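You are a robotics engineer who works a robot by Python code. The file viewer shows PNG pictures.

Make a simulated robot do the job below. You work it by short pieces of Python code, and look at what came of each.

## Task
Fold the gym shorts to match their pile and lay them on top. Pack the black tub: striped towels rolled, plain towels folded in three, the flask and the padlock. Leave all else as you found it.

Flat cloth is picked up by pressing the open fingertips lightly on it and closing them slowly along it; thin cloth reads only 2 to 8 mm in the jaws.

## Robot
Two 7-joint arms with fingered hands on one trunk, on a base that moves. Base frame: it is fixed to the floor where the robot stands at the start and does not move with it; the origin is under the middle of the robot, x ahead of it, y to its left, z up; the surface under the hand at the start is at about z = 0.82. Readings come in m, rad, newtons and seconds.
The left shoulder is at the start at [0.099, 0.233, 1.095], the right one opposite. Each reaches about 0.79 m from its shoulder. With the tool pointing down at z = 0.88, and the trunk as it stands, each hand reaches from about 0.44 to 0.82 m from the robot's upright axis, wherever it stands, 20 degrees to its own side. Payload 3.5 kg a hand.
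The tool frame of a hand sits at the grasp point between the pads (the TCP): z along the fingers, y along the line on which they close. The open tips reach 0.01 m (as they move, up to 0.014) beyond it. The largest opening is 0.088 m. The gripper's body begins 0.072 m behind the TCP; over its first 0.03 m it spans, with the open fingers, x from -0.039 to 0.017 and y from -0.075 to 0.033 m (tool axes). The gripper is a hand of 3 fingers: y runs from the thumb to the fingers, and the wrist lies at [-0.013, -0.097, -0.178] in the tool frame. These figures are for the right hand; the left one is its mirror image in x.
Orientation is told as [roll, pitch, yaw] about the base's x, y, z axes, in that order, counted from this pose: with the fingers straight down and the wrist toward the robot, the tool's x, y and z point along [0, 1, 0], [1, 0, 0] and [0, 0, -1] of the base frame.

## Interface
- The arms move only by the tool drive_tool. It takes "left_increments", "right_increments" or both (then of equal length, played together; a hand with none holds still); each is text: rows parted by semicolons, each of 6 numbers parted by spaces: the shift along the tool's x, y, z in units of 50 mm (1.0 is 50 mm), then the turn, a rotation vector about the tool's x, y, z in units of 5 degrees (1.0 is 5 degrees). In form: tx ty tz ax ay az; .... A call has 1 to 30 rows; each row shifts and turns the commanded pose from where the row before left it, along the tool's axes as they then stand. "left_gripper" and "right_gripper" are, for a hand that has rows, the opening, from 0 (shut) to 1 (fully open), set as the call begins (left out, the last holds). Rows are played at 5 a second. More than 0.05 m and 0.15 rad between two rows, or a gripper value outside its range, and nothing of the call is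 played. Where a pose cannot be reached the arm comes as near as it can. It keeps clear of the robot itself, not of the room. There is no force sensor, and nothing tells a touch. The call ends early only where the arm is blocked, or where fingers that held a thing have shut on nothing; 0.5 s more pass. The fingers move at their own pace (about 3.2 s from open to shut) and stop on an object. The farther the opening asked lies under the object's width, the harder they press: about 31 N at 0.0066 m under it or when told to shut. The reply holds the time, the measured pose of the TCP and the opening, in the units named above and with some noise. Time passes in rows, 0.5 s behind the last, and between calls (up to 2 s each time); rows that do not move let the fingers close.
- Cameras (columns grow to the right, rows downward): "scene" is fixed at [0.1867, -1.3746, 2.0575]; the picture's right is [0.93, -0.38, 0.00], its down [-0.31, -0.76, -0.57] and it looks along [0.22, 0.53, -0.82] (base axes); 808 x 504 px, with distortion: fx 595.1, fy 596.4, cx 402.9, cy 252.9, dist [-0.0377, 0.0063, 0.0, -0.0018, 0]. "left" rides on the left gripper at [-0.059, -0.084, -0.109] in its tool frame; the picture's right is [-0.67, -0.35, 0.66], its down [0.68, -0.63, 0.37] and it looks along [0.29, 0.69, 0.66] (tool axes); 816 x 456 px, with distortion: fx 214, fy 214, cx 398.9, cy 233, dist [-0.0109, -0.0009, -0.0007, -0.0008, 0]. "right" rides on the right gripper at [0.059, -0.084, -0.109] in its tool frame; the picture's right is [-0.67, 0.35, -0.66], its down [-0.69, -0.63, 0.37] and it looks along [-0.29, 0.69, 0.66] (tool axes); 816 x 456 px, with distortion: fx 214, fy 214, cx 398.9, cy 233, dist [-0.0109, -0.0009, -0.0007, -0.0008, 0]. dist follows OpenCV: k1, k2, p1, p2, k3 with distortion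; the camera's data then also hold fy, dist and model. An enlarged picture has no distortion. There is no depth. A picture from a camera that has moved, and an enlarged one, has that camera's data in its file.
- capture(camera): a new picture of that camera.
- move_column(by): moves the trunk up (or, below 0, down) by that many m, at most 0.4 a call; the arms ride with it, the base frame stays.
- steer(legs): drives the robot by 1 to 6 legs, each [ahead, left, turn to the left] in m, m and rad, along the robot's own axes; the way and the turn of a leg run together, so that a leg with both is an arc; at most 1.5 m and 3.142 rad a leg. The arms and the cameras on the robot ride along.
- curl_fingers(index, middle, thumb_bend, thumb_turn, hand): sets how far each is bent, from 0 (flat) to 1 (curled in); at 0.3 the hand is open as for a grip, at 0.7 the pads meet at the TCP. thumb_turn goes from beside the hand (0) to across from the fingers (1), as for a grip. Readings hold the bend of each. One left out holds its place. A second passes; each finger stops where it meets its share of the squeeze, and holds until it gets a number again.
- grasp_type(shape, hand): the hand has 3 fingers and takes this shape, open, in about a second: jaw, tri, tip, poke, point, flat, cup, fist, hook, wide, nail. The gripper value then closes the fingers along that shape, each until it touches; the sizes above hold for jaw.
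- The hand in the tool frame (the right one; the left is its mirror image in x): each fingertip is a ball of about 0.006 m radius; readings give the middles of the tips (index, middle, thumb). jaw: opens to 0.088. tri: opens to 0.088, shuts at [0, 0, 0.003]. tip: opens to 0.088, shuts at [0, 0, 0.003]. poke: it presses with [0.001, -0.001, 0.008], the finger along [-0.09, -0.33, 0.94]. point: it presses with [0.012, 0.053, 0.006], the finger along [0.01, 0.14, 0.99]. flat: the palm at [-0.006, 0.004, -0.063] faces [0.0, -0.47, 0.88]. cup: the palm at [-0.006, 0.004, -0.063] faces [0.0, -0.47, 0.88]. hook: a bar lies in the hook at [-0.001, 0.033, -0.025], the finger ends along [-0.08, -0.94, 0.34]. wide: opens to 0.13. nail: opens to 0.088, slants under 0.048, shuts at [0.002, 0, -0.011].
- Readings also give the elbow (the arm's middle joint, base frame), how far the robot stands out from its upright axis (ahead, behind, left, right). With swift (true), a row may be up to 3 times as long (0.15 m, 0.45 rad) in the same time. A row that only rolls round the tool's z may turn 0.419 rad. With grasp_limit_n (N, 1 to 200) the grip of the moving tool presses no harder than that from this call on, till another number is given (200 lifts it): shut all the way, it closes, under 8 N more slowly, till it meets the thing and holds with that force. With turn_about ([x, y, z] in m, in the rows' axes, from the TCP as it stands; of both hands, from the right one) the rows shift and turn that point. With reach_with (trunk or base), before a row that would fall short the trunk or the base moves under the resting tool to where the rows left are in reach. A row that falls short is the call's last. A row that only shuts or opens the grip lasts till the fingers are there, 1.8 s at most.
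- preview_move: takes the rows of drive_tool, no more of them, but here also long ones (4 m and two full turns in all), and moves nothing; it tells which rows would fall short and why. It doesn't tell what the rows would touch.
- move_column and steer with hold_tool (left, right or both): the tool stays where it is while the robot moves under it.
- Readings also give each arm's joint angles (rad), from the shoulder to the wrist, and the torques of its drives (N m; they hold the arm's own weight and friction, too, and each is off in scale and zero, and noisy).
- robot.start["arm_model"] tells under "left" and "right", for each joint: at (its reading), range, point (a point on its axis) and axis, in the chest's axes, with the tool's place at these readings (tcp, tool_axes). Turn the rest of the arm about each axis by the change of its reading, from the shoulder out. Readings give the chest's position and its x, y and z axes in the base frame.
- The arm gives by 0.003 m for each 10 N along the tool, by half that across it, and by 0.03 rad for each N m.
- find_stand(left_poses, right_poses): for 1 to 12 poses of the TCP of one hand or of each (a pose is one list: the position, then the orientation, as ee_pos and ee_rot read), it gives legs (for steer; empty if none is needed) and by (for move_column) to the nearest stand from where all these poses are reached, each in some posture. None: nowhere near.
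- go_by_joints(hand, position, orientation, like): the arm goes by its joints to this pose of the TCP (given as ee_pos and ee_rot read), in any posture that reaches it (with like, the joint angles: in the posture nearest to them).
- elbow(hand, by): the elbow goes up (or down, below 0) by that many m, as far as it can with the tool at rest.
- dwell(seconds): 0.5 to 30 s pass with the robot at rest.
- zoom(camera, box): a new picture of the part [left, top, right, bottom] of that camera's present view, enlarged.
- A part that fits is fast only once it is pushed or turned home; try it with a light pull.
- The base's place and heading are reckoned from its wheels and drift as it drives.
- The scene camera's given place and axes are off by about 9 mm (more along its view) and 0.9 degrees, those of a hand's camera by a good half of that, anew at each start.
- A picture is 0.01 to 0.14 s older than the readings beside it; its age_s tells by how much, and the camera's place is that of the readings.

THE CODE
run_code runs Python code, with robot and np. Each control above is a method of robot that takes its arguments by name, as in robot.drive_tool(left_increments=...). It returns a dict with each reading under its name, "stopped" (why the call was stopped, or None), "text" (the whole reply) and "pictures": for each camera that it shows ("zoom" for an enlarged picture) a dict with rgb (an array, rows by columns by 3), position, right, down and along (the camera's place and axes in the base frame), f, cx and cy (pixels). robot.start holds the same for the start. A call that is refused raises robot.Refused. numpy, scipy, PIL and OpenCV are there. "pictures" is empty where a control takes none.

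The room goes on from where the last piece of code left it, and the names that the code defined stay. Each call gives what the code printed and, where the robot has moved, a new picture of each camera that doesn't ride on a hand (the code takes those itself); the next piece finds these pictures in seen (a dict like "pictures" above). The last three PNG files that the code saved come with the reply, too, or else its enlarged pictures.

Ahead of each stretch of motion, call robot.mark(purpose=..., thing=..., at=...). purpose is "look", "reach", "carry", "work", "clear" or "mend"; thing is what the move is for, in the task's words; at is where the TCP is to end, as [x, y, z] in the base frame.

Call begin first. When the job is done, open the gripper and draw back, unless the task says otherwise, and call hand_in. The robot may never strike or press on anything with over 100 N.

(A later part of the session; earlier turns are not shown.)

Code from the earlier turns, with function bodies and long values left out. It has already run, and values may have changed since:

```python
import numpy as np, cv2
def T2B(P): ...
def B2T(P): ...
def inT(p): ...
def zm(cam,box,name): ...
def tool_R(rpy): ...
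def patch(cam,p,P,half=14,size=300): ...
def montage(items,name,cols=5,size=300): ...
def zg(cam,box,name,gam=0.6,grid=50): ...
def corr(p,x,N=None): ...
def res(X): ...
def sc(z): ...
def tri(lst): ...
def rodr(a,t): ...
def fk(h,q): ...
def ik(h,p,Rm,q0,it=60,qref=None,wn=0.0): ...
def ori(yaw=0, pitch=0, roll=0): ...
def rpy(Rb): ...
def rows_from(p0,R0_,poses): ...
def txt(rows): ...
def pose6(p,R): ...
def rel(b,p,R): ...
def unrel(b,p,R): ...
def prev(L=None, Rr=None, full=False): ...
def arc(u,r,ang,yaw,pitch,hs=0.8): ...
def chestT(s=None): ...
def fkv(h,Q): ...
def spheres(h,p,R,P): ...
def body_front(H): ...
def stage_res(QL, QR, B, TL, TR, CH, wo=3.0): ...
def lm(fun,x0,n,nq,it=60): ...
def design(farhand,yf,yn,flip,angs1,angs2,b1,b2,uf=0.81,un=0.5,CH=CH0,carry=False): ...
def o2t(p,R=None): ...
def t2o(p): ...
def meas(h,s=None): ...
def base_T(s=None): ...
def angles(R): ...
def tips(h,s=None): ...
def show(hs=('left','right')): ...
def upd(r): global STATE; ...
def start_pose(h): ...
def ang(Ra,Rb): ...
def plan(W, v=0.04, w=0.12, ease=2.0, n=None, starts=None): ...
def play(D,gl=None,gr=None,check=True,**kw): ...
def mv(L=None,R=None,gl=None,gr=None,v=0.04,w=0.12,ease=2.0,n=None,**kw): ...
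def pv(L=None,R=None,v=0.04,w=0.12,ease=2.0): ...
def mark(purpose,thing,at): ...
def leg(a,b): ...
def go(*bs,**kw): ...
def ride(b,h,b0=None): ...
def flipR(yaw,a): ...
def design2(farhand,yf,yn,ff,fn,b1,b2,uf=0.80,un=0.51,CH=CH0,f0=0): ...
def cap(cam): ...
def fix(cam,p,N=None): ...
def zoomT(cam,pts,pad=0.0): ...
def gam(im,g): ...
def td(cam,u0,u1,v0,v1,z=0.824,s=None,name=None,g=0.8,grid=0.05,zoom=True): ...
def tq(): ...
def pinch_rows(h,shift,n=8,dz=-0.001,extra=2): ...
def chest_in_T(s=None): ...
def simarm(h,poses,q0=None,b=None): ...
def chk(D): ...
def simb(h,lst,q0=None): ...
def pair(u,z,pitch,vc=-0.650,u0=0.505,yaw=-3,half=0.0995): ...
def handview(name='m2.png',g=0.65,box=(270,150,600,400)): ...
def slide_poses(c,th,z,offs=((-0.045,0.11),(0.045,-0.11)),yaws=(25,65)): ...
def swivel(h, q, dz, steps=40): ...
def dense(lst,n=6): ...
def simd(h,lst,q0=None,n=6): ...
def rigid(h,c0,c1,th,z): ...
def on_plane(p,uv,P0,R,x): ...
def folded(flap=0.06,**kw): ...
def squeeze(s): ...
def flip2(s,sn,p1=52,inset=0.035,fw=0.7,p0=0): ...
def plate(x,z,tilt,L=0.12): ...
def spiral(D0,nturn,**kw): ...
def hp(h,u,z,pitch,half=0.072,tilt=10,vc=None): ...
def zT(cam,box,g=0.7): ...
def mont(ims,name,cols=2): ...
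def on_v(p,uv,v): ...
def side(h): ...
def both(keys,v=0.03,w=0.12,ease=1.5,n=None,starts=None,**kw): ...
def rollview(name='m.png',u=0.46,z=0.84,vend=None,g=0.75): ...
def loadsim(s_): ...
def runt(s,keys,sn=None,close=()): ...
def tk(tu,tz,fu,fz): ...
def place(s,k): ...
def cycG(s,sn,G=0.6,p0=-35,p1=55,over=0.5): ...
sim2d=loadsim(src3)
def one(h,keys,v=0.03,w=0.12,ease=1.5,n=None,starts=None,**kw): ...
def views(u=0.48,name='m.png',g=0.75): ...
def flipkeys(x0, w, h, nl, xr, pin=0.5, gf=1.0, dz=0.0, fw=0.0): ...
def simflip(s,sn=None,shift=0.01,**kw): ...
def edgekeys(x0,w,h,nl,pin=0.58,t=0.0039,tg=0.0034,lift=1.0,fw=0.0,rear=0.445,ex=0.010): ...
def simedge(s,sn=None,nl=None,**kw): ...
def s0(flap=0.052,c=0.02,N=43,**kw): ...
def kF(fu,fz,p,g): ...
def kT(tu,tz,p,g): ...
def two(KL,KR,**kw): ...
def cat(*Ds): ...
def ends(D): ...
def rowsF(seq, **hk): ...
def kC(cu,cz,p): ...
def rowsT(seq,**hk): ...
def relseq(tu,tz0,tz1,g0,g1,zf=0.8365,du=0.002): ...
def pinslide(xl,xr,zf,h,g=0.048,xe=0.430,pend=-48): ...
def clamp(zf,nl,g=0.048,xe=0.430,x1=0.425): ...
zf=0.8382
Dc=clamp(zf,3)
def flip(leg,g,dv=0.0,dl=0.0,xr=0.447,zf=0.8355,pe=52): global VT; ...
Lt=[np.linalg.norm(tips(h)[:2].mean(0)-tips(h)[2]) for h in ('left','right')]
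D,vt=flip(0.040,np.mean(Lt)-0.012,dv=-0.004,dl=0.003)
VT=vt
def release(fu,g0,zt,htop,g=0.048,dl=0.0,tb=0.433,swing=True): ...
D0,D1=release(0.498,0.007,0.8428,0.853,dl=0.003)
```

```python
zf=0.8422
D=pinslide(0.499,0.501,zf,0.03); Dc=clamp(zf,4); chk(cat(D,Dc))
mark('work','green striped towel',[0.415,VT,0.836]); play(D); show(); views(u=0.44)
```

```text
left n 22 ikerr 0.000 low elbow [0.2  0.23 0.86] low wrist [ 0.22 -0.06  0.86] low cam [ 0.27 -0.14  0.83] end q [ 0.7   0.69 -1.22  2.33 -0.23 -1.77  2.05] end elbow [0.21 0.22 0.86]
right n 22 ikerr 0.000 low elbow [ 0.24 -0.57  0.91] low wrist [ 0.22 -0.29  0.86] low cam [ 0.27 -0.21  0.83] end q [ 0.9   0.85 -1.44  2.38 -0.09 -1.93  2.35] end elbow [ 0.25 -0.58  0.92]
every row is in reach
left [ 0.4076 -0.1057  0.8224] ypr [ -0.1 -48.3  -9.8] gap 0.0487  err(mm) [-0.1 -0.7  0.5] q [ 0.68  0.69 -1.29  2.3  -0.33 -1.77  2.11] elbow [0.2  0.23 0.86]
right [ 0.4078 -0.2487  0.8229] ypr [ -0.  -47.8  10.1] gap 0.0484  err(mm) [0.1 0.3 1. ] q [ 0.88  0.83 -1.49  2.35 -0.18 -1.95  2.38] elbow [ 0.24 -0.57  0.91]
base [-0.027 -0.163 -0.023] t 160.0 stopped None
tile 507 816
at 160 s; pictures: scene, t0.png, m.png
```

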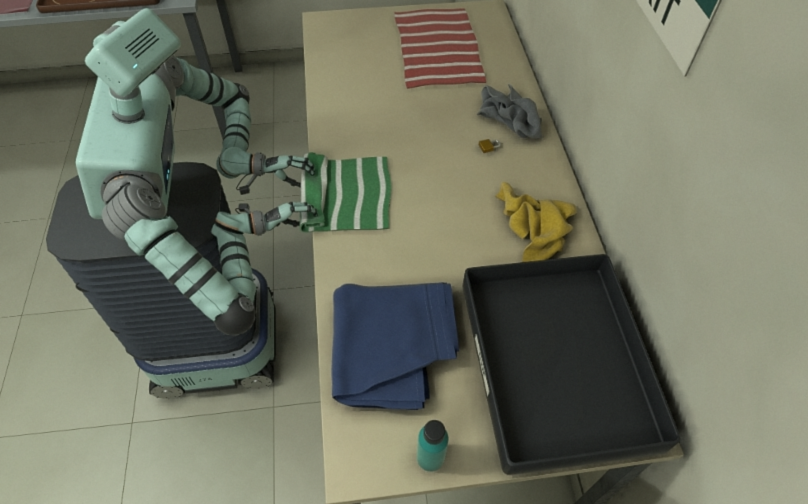

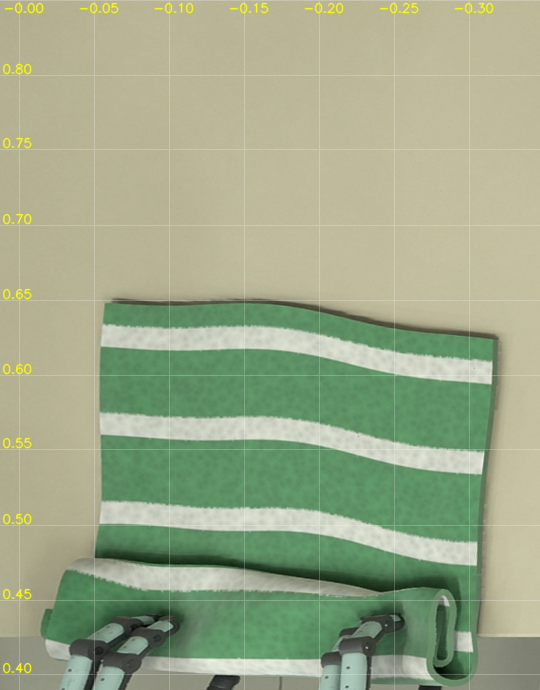

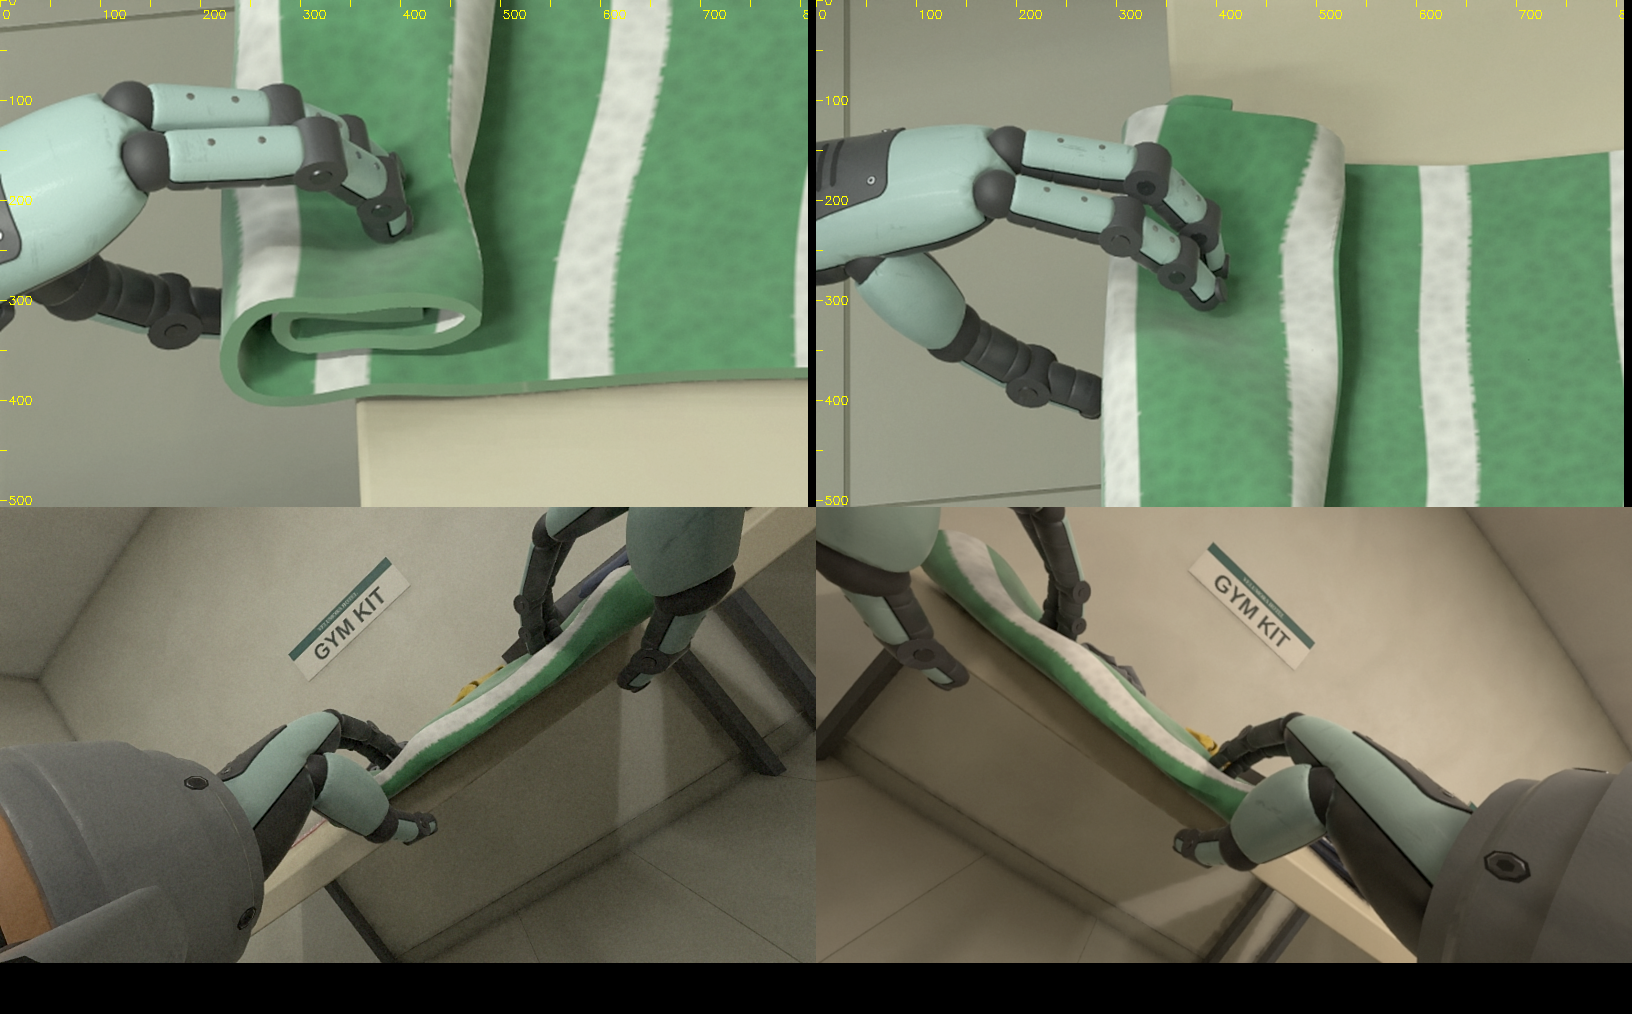

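```python
def clampseq(zf,nl,g=0.048,xe=0.430,x1=0.425,pm=-51,dz=0.0):
    g1=0.0037*nl-0.002; n=int(np.ceil((g-g1)/0.0055))+1
    gs=np.maximum(g1,g-0.0055*np.arange(1,n+1)); ps=np.full(n,float(pm)); ps[-2:]=((pm-46)/2,-46); fz=zf+dz*np.minimum(1,np.arange(1,n+1)/2); fz[-2:]+=(0.001,0.002)
    return list(zip(np.linspace(xe-0.001,x1,n),fz,ps,gs))
for pm in (-56,-54):
    Dc=rowsF({'left':clampseq(zf,4,pm=pm,dz=-0.003,x1=0.424),'right':clampseq(zf,4,pm=pm,dz=-0.001)}); chk(Dc)
```

```text
left n 8 ikerr 0.000 low elbow [0.2  0.22 0.86] low wrist [ 0.21 -0.06  0.84] low cam [ 0.27 -0.14  0.82] end q [ 0.7   0.69 -1.23  2.32 -0.23 -1.77  2.06] end elbow [0.21 0.22 0.86]
right n 8 ikerr 0.000 low elbow [ 0.24 -0.57  0.9 ] low wrist [ 0.21 -0.29  0.84] low cam [ 0.27 -0.21  0.82] end q [ 0.9   0.85 -1.44  2.38 -0.09 -1.93  2.35] end elbow [ 0.25 -0.58  0.92]
every row is in reach
left n 8 ikerr 0.000 low elbow [0.2  0.23 0.86] low wrist [ 0.21 -0.06  0.84] low cam [ 0.27 -0.14  0.82] end q [ 0.7   0.69 -1.23  2.32 -0.23 -1.77  2.07] end elbow [0.21 0.22 0.86]
right n 8 ikerr 0.000 low elbow [ 0.24 -0.57  0.91] low wrist [ 0.21 -0.29  0.84] low cam [ 0.27 -0.21  0.82] end q [ 0.9   0.85 -1.44  2.38 -0.09 -1.93  2.35] end elbow [ 0.25 -0.58  0.92]
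every row is in reach
at 160 s; pictures: scene
```

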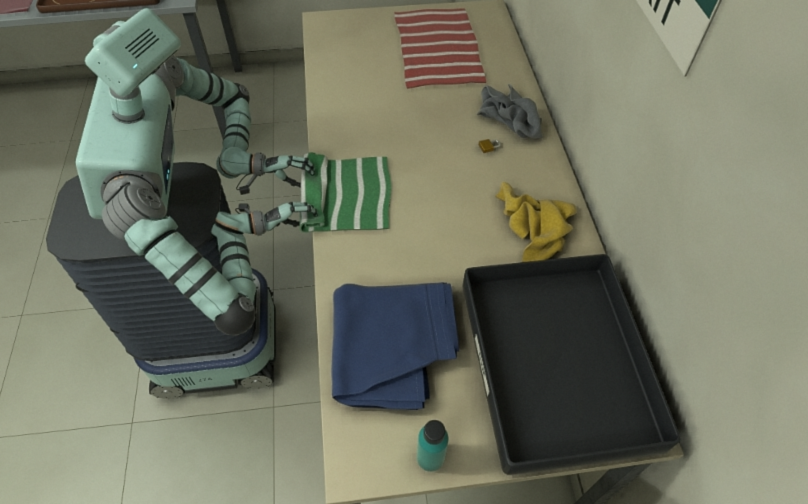

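```python
Dc=rowsF({'left':clampseq(zf,4,pm=-55,dz=-0.003,x1=0.424),'right':clampseq(zf,4,pm=-54,dz=-0.001)})
play(Dc,gl=0,gr=0,grasp_limit_n=8); print(tips('left').round(4),tips('right').round(4))
def tipL(h): t=tips(h); return float(np.linalg.norm(t[:2].mean(0)-t[2]))
print(tipL('left'),tipL('right')); show(); views(u=0.43)
```

```text
[[ 0.4215 -0.1118  0.8379]
 [ 0.4238 -0.0982  0.836 ]
 [ 0.4058 -0.1068  0.8222]] [[ 0.4229 -0.2425  0.8401]
 [ 0.4263 -0.2579  0.8398]
 [ 0.4058 -0.2486  0.8235]]
0.022453563191618415 0.02504141569480455
left [ 0.4133 -0.1061  0.8358] ypr [ -0.1 -46.   -9.9] gap 0.0006  err(mm) [ 0.1 -1.1  1.4] q [ 0.7   0.69 -1.23  2.34 -0.22 -1.78  2.06] elbow [0.21 0.22 0.86]
right [ 0.4143 -0.2488  0.8375] ypr [  0.2 -45.9   9.9] gap 0.0014  err(mm) [0.1 0.2 1.1] q [ 0.91  0.85 -1.44  2.39 -0.08 -1.94  2.34] elbow [ 0.25 -0.58  0.92]
base [-0.027 -0.163 -0.023] t 162.1 stopped None
tile 507 816
at 162 s; pictures: scene, t0.png, m.png
```

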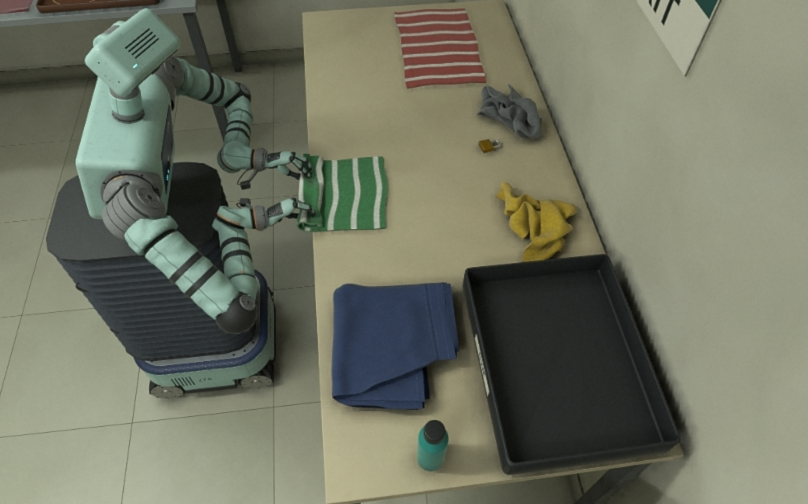

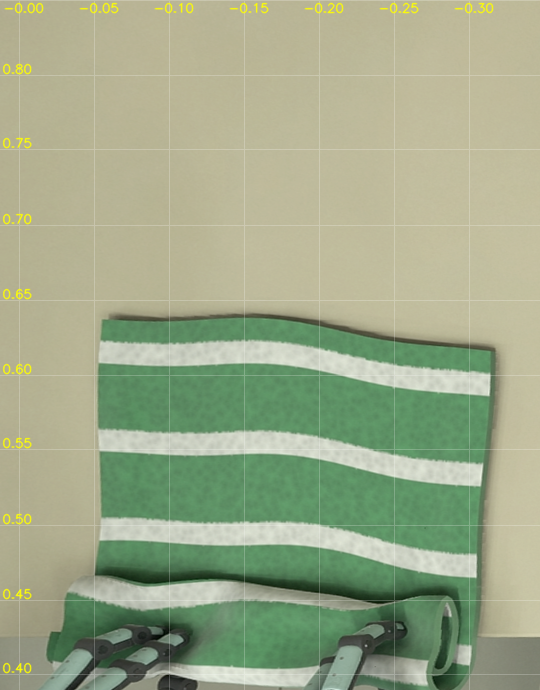

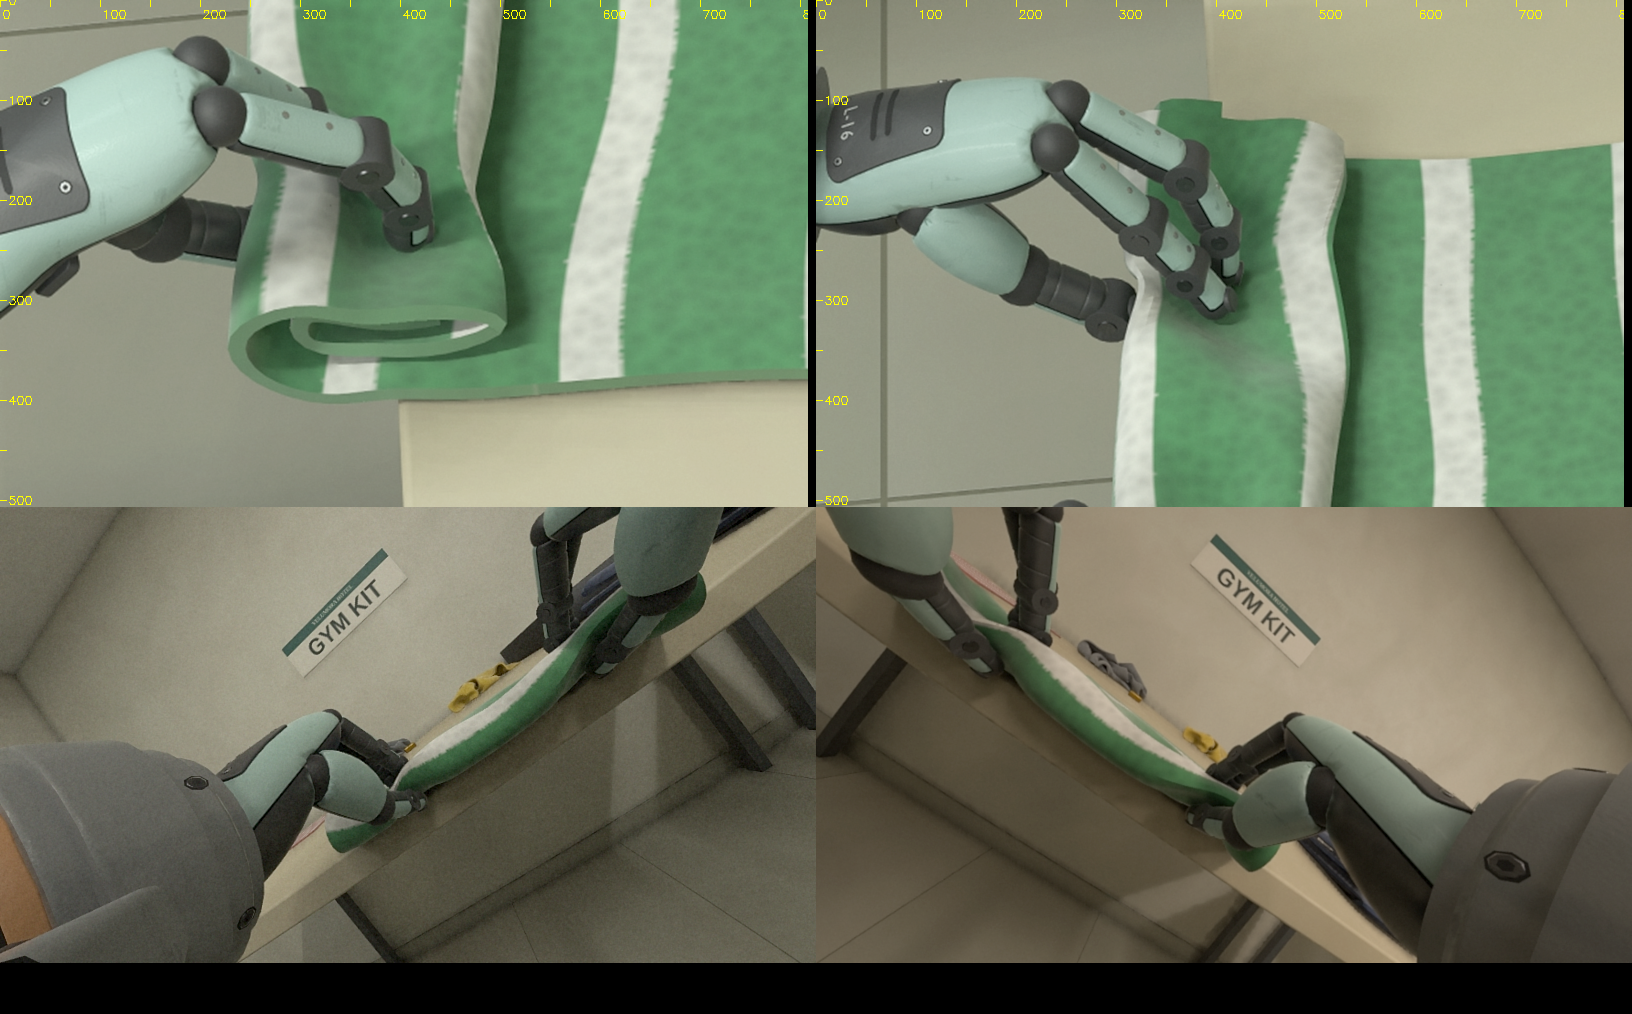

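```python
def flip2(ll,lr,g,dv=0.0,xr=0.449,zf=0.8355,pe=52,fw=0.008,up=0.004):
    K=lambda leg:[kC(0.426,0.822+0.80*leg+up,-16),kC(xr+0.005,0.823+leg+up,20),kF(xr+leg+fw,zf,pe,g)]
    VS=[VT,VT+dv/2,VT+dv]
    return plan({h:[hp(h,*k,vc=v) for k,v in zip(K(ll if h=='left' else lr),VS)] for h in ('left','right')},v=0.022,w=0.145,ease=1.3),VS[-1]
D,vt=flip2(0.048,0.037,0.012,dv=-0.003); chk(D)
mark('work','green striped towel',[0.493,vt,0.848]); play(D); VT=vt; show(); print(tips('left').round(4),tips('right').round(4),tipL('left'),tipL('right')); views(u=0.47)
```

```text
left n 14 ikerr 0.000 low elbow [0.24 0.14 0.85] low wrist [ 0.23 -0.06  0.9 ] low cam [ 0.27 -0.14  0.87] end q [ 1.25  0.28 -0.4   1.1   2.17 -2.78  2.06] end elbow [0.34 0.08 0.95]
right n 14 ikerr 0.000 low elbow [ 0.25 -0.58  0.92] low wrist [ 0.23 -0.29  0.9 ] low cam [ 0.27 -0.21  0.87] end q [ 1.42  0.66 -1.02  1.24  2.3  -2.08  1.68] end elbow [ 0.35 -0.49  1.02]
every row is in reach
left [ 0.4997 -0.1099  0.8473] ypr [-0.  51.9 -9.7] gap 0.0  err(mm) [-0.3 -1.9  0.5] q [ 1.32  0.42 -0.65  1.15  2.19 -2.47  1.91] elbow [0.35 0.1  0.98]
right [ 0.4886 -0.2513  0.8475] ypr [ 0.5 52.  10.4] gap 0.0  err(mm) [-0.4  0.7  0.7] q [ 1.43  0.67 -1.02  1.28  2.3  -2.08  1.7 ] elbow [ 0.35 -0.49  1.02]
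base [-0.027 -0.163 -0.023] t 165.8 stopped None
[[ 0.5    -0.1163  0.843 ]
 [ 0.4986 -0.1002  0.8411]
 [ 0.4872 -0.1106  0.8566]] [[ 0.489  -0.2442  0.8432]
 [ 0.4883 -0.2598  0.839 ]
 [ 0.4759 -0.2511  0.8579]] 0.019052427666835528 0.021123920090740784
tile 507 816
at 166 s; pictures: scene, t0.png, m.png
```

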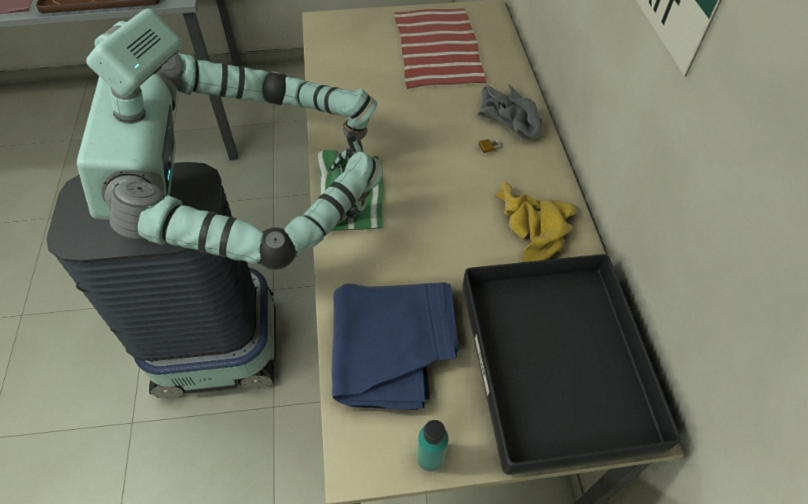

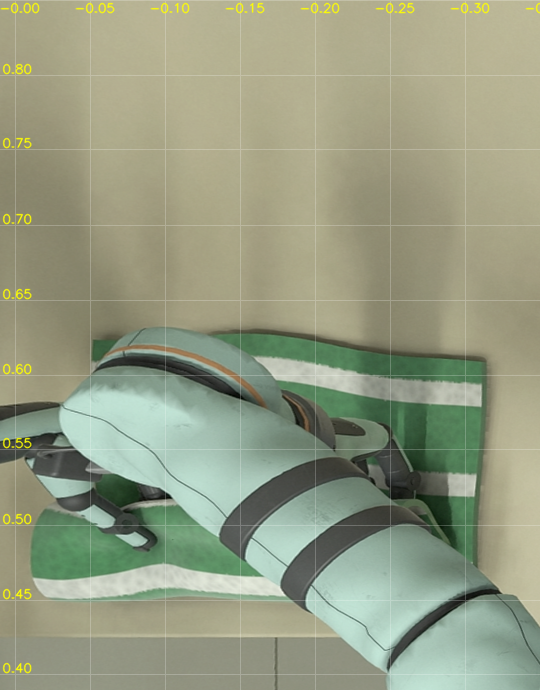

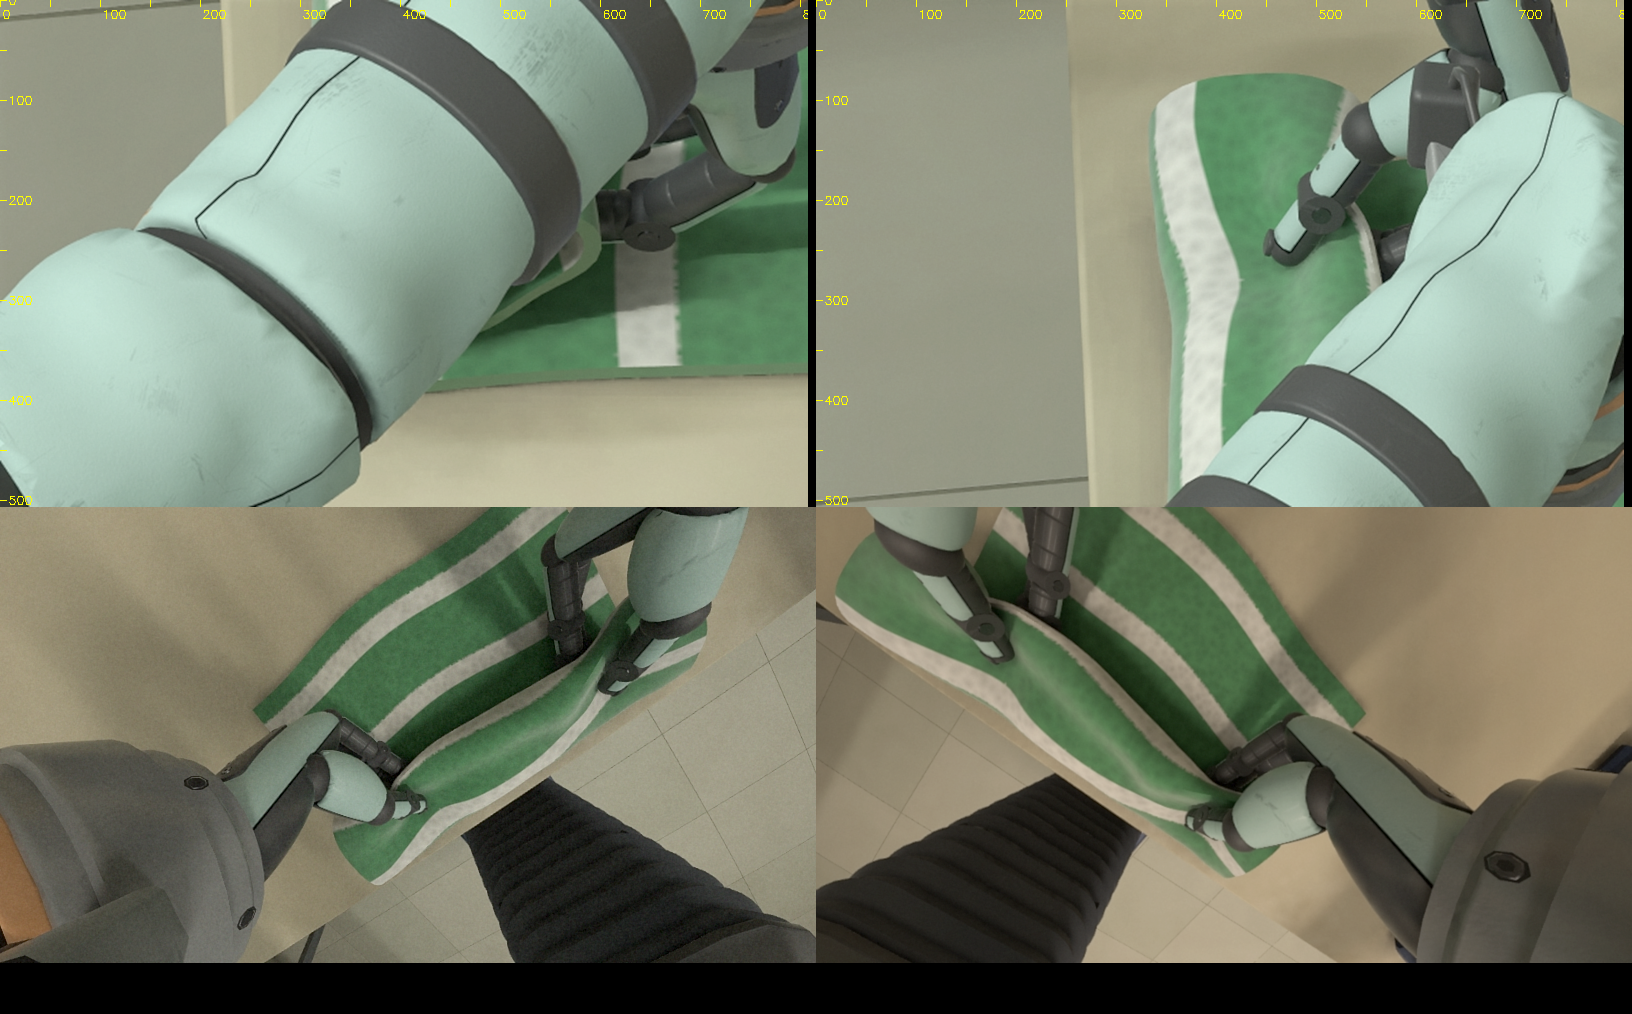

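```python
D0,D1=release(0.496,0.009,0.8455,0.864,dl=0.010); chk(cat(D0,D1))
mark('work','green striped towel',[0.51,VT,0.845]); play(D0); play(D1,gl=0.048/0.088,gr=0.048/0.088); show(); views(u=0.48)
```

```text
left n 17 ikerr 0.000 low elbow [0.25 0.18 0.87] low wrist [ 0.32 -0.06  1.01] low cam [ 0.35 -0.15  0.96] end q [ 0.82  0.53 -0.71  2.28  0.77 -2.04  1.81] end elbow [0.25 0.18 0.87]
right n 17 ikerr 0.000 low elbow [ 0.28 -0.58  0.97] low wrist [ 0.32 -0.3   1.01] low cam [ 0.35 -0.21  0.96] end q [ 1.06  0.9  -0.98  2.34  0.86 -1.84  2.09] end elbow [ 0.28 -0.58  0.97]
every row is in reach
left [ 0.461  -0.1095  0.872 ] ypr [ -0.1 -17.1  -9.9] gap 0.0476  err(mm) [ 0.2 -1.5  0.4] q [ 0.82  0.52 -0.7   2.28  0.76 -2.05  1.81] elbow [0.25 0.17 0.87]
right [ 0.4612 -0.2522  0.8719] ypr [ -0.1 -16.9  10.2] gap 0.0478  err(mm) [ 0.4 -0.2  0.3] q [ 1.04  0.88 -0.96  2.35  0.87 -1.86  2.09] elbow [ 0.28 -0.58  0.96]
base [-0.026 -0.163 -0.023] t 170.1 stopped None
tile 507 816
at 170 s; pictures: scene, t0.png, m.png
```

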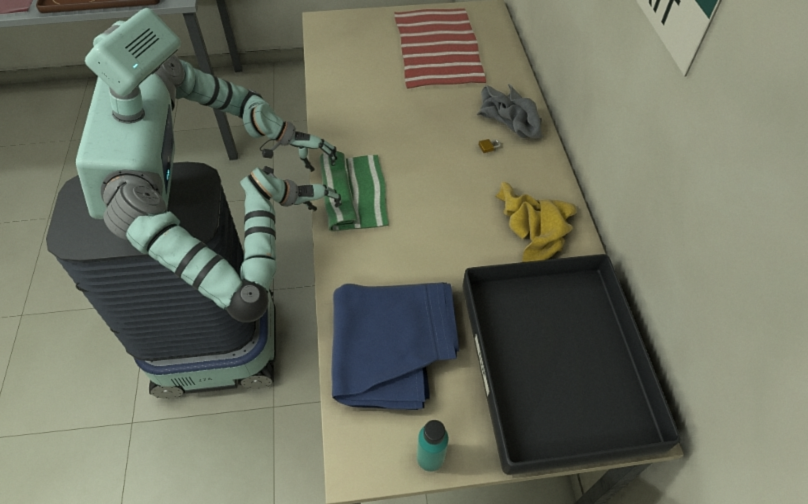

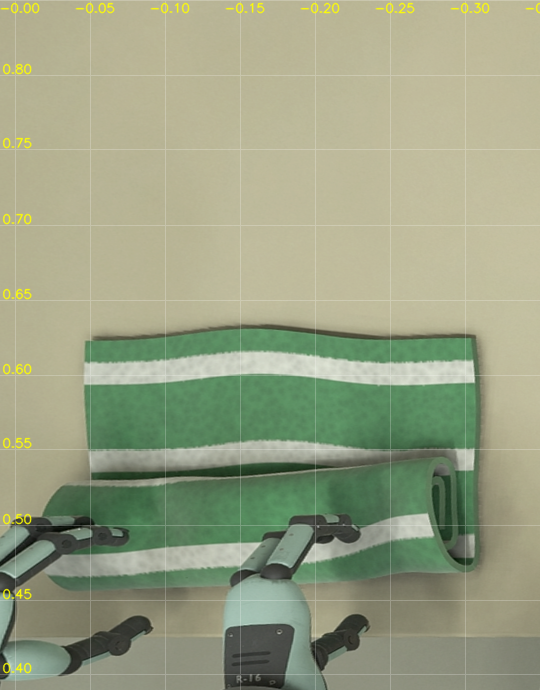

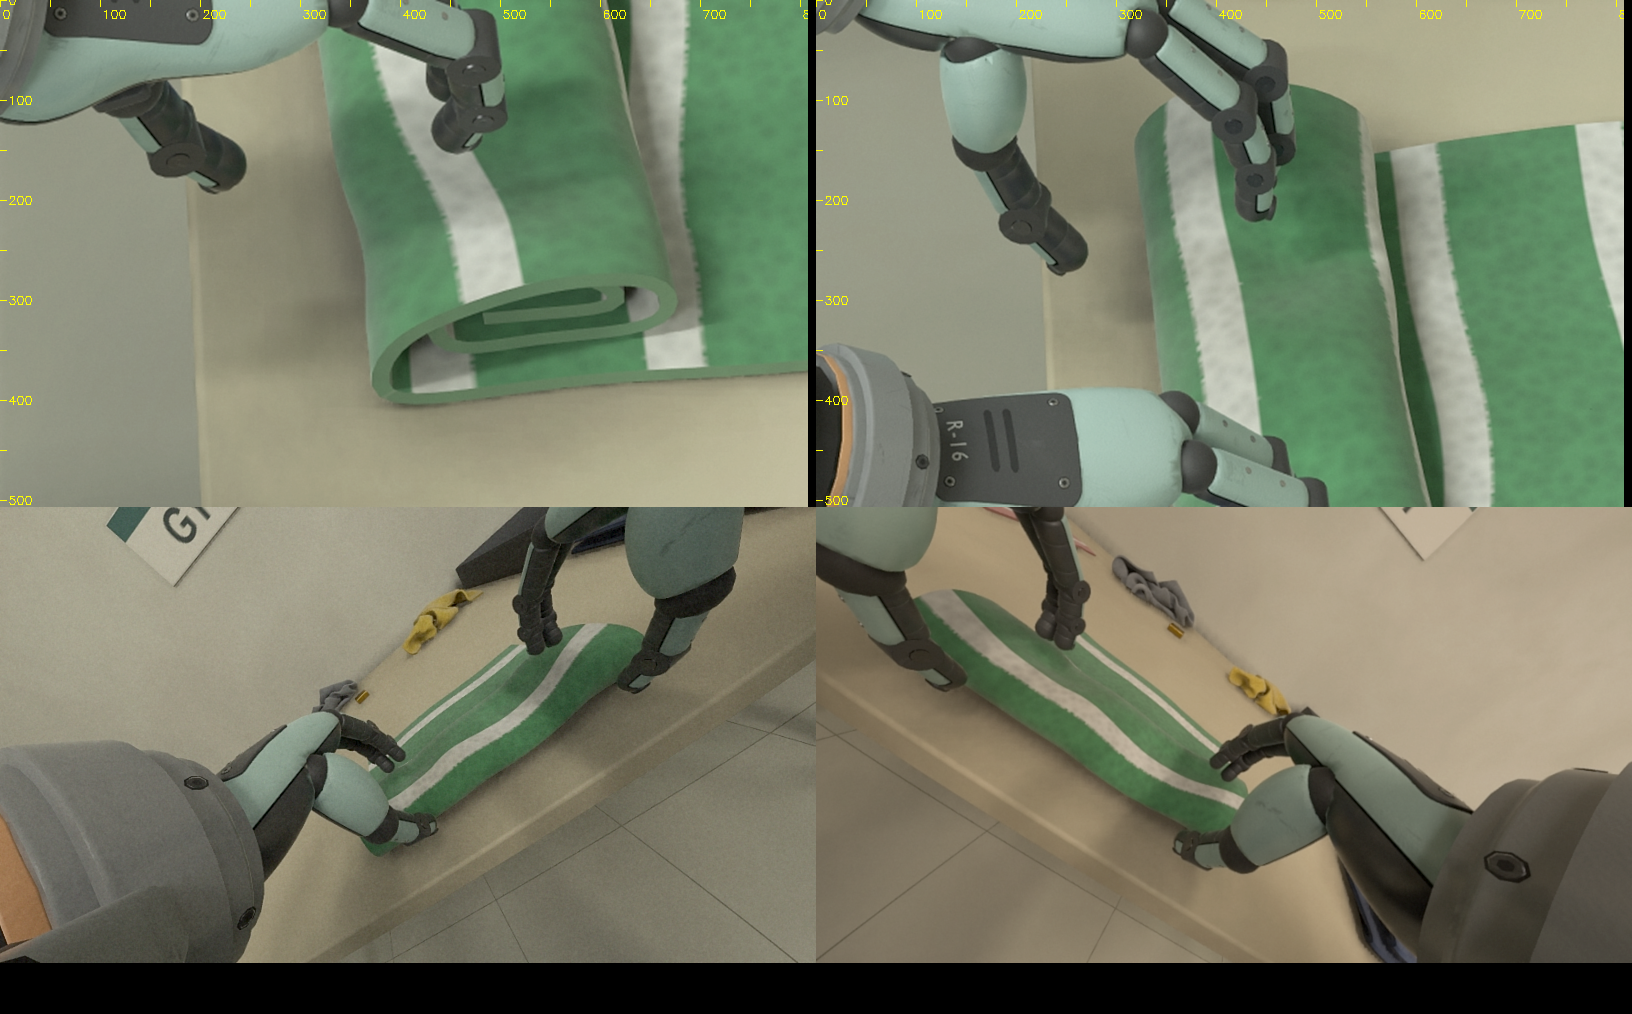

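```python
def pinslide2(xl,xr,zl,zr,g=0.048,xe=0.430,pend=-48):
    L=g+0.012; P0=lambda zf:-np.degrees(np.arcsin((zf-0.830)/L))
    A=lambda x,zf:[kF(x+0.001,zf+0.016,P0(zf)-8,g),kF(x,zf,P0(zf),g)]
    D1=two(A(xl,zl),A(xr,zr),v=[0.014,0.008],w=0.1,ease=1.0)
    B=lambda zf:[kF(0.470,zf,P0(zf),g),kF(0.449,zf,P0(zf)-14,g),kF(xe,zf,pend,g)]
    return cat(D1,two(B(zl),B(zr),v=0.014,w=0.12,ease=1.2,starts=ends(D1)))
zl,zr=0.8425,0.844
D=pinslide2(0.503,0.513,zl,zr); Dc=rowsF({'left':clampseq(zl,5,pm=-55,x1=0.424),'right':clampseq(zr,5,pm=-55,x1=0.424)}); chk(cat(D,Dc))
mark('work','green striped towel',[0.413,VT,0.836]); play(D); show(); views(u=0.44)
```

```text
left n 22 ikerr 0.000 low elbow [0.19 0.22 0.85] low wrist [ 0.21 -0.06  0.84] low cam [ 0.27 -0.15  0.82] end q [ 0.65  0.66 -1.19  2.32 -0.26 -1.74  2.  ] end elbow [0.2  0.22 0.85]
right n 22 ikerr 0.000 low elbow [ 0.22 -0.58  0.89] low wrist [ 0.21 -0.3   0.84] low cam [ 0.27 -0.21  0.82] end q [ 0.8   0.84 -1.35  2.39 -0.16 -1.85  2.24] end elbow [ 0.23 -0.58  0.9 ]
every row is in reach
left [ 0.4079 -0.1093  0.8233] ypr [ -0.6 -48.2  -9.7] gap 0.0476  err(mm) [ 0.2 -1.3  1.1] q [ 0.65  0.67 -1.25  2.29 -0.35 -1.73  2.06] elbow [0.2  0.22 0.85]
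right [ 0.4071 -0.252   0.8246] ypr [  0.2 -47.9   9.9] gap 0.0481  err(mm) [-0.6 -0.   0.9] q [ 0.79  0.83 -1.4   2.35 -0.25 -1.85  2.28] elbow [ 0.22 -0.58  0.9 ]
base [-0.027 -0.163 -0.023] t 173.5 stopped None
tile 507 816
at 173 s; pictures: scene, t0.png, m.png
```

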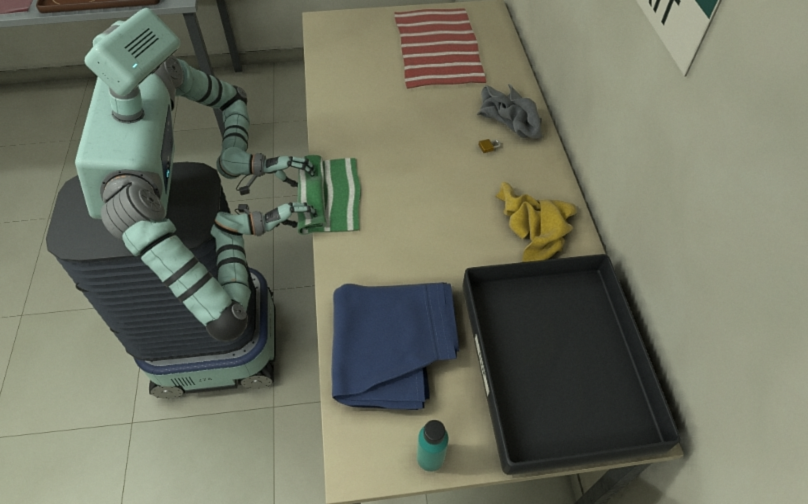

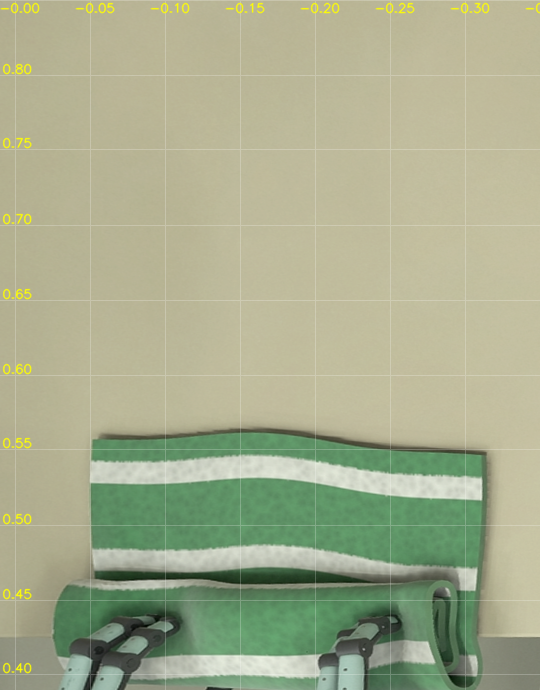

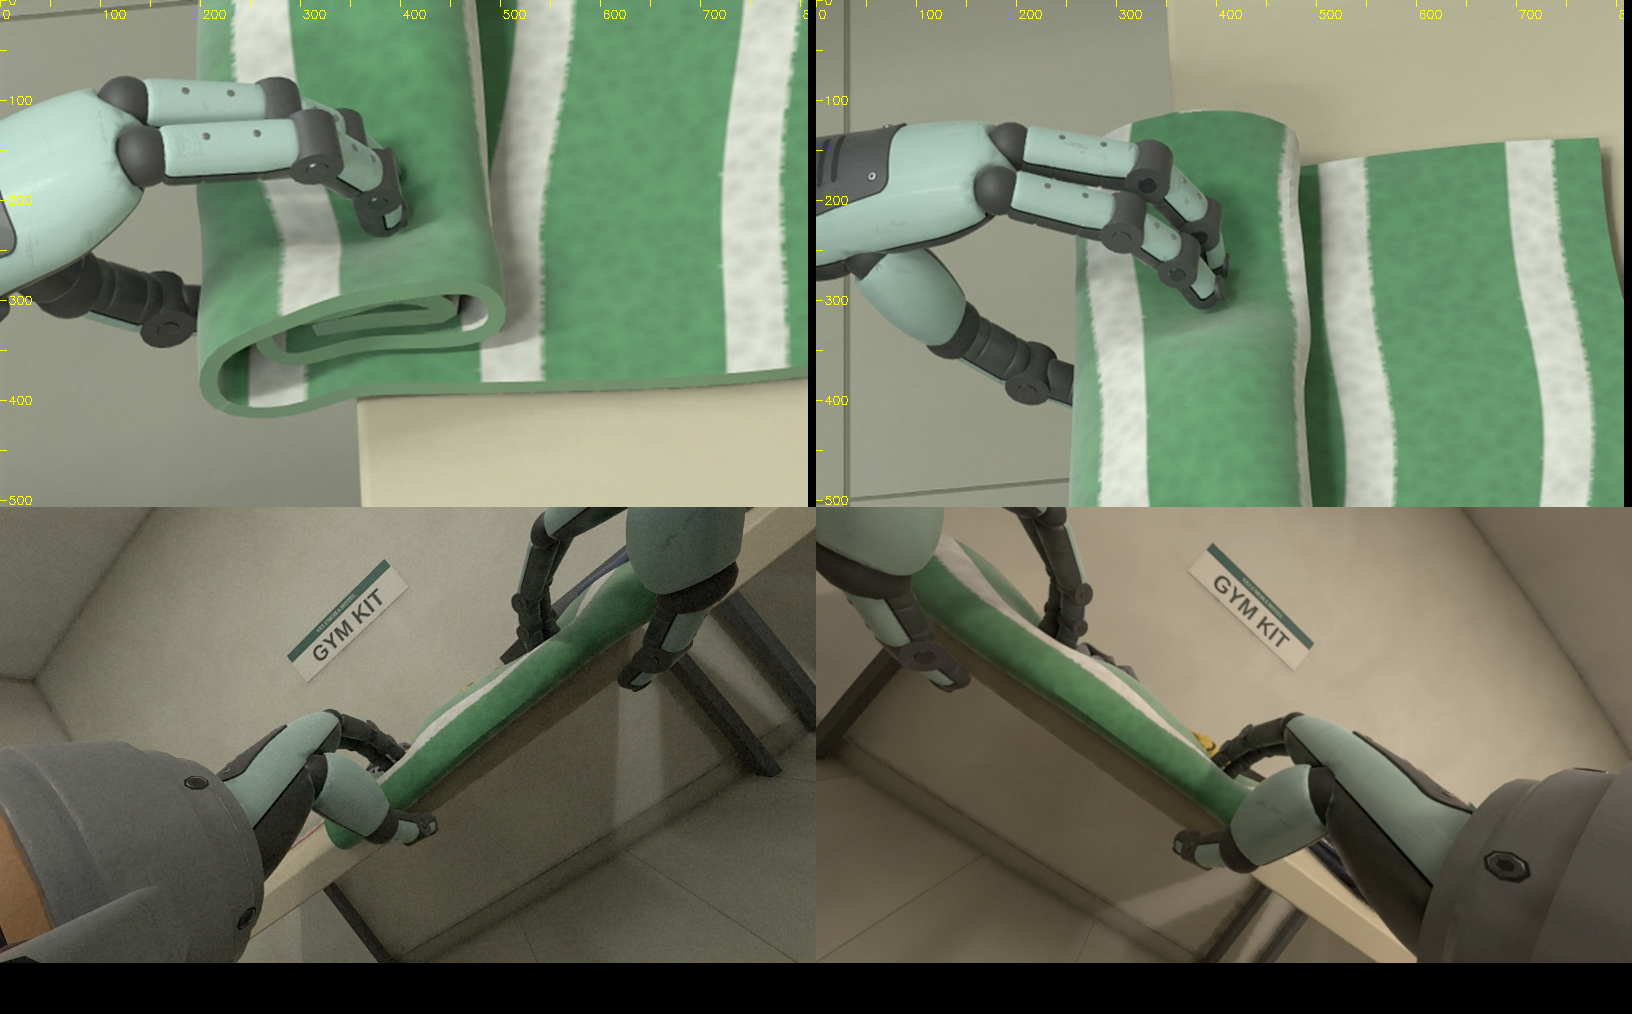

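```python
play(Dc,gl=0,gr=0,grasp_limit_n=6); print(tipL('left'),tipL('right'))
assert min(tipL('left'),tipL('right'))>0.019
D,vt=flip2(0.043,0.043,0.014,dv=-0.002,zf=0.837,up=0.005,fw=0.010); chk(D)
mark('work','green striped towel',[0.495,vt,0.85]); play(D); VT=vt; show(); print(tips('left').round(4),tips('right').round(4),tipL('left'),tipL('right')); views(u=0.48)
```

```text
0.025950963373254532 0.025605761070509117
left n 14 ikerr 0.000 low elbow [0.23 0.12 0.83] low wrist [ 0.22 -0.06  0.9 ] low cam [ 0.27 -0.15  0.87] end q [ 1.25  0.28 -0.41  1.13  2.21 -2.81  2.11] end elbow [0.34 0.08 0.95]
right n 14 ikerr 0.000 low elbow [ 0.23 -0.58  0.91] low wrist [ 0.22 -0.3   0.9 ] low cam [ 0.27 -0.21  0.87] end q [ 1.37  0.6  -0.88  1.2   2.27 -2.22  1.73] end elbow [ 0.35 -0.48  1.01]
every row is in reach
left [ 0.4972 -0.1121  0.8497] ypr [ 0.2 51.9 -9.4] gap 0.002  err(mm) [ 0.8 -2.1  0.6] q [ 1.32  0.42 -0.65  1.16  2.2  -2.48  1.93] elbow [0.35 0.1  0.98]
right [ 0.4961 -0.2539  0.8494] ypr [ 0.6 52.2 10.3] gap 0.0038  err(mm) [-0.2  0.1  0.3] q [ 1.38  0.62 -0.9   1.23  2.28 -2.21  1.74] elbow [ 0.35 -0.48  1.01]
base [-0.027 -0.163 -0.023] t 178.8 stopped None
[[ 0.4977 -0.1178  0.8436]
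 [ 0.4967 -0.1023  0.8409]
 [ 0.4849 -0.1128  0.8591]] [[ 0.4973 -0.2472  0.8433]
 [ 0.4971 -0.2623  0.8396]
 [ 0.4847 -0.2537  0.8589]] 0.02098249270225061 0.021500813938081516
tile 507 816
at 179 s; pictures: scene, t0.png, m.png
```

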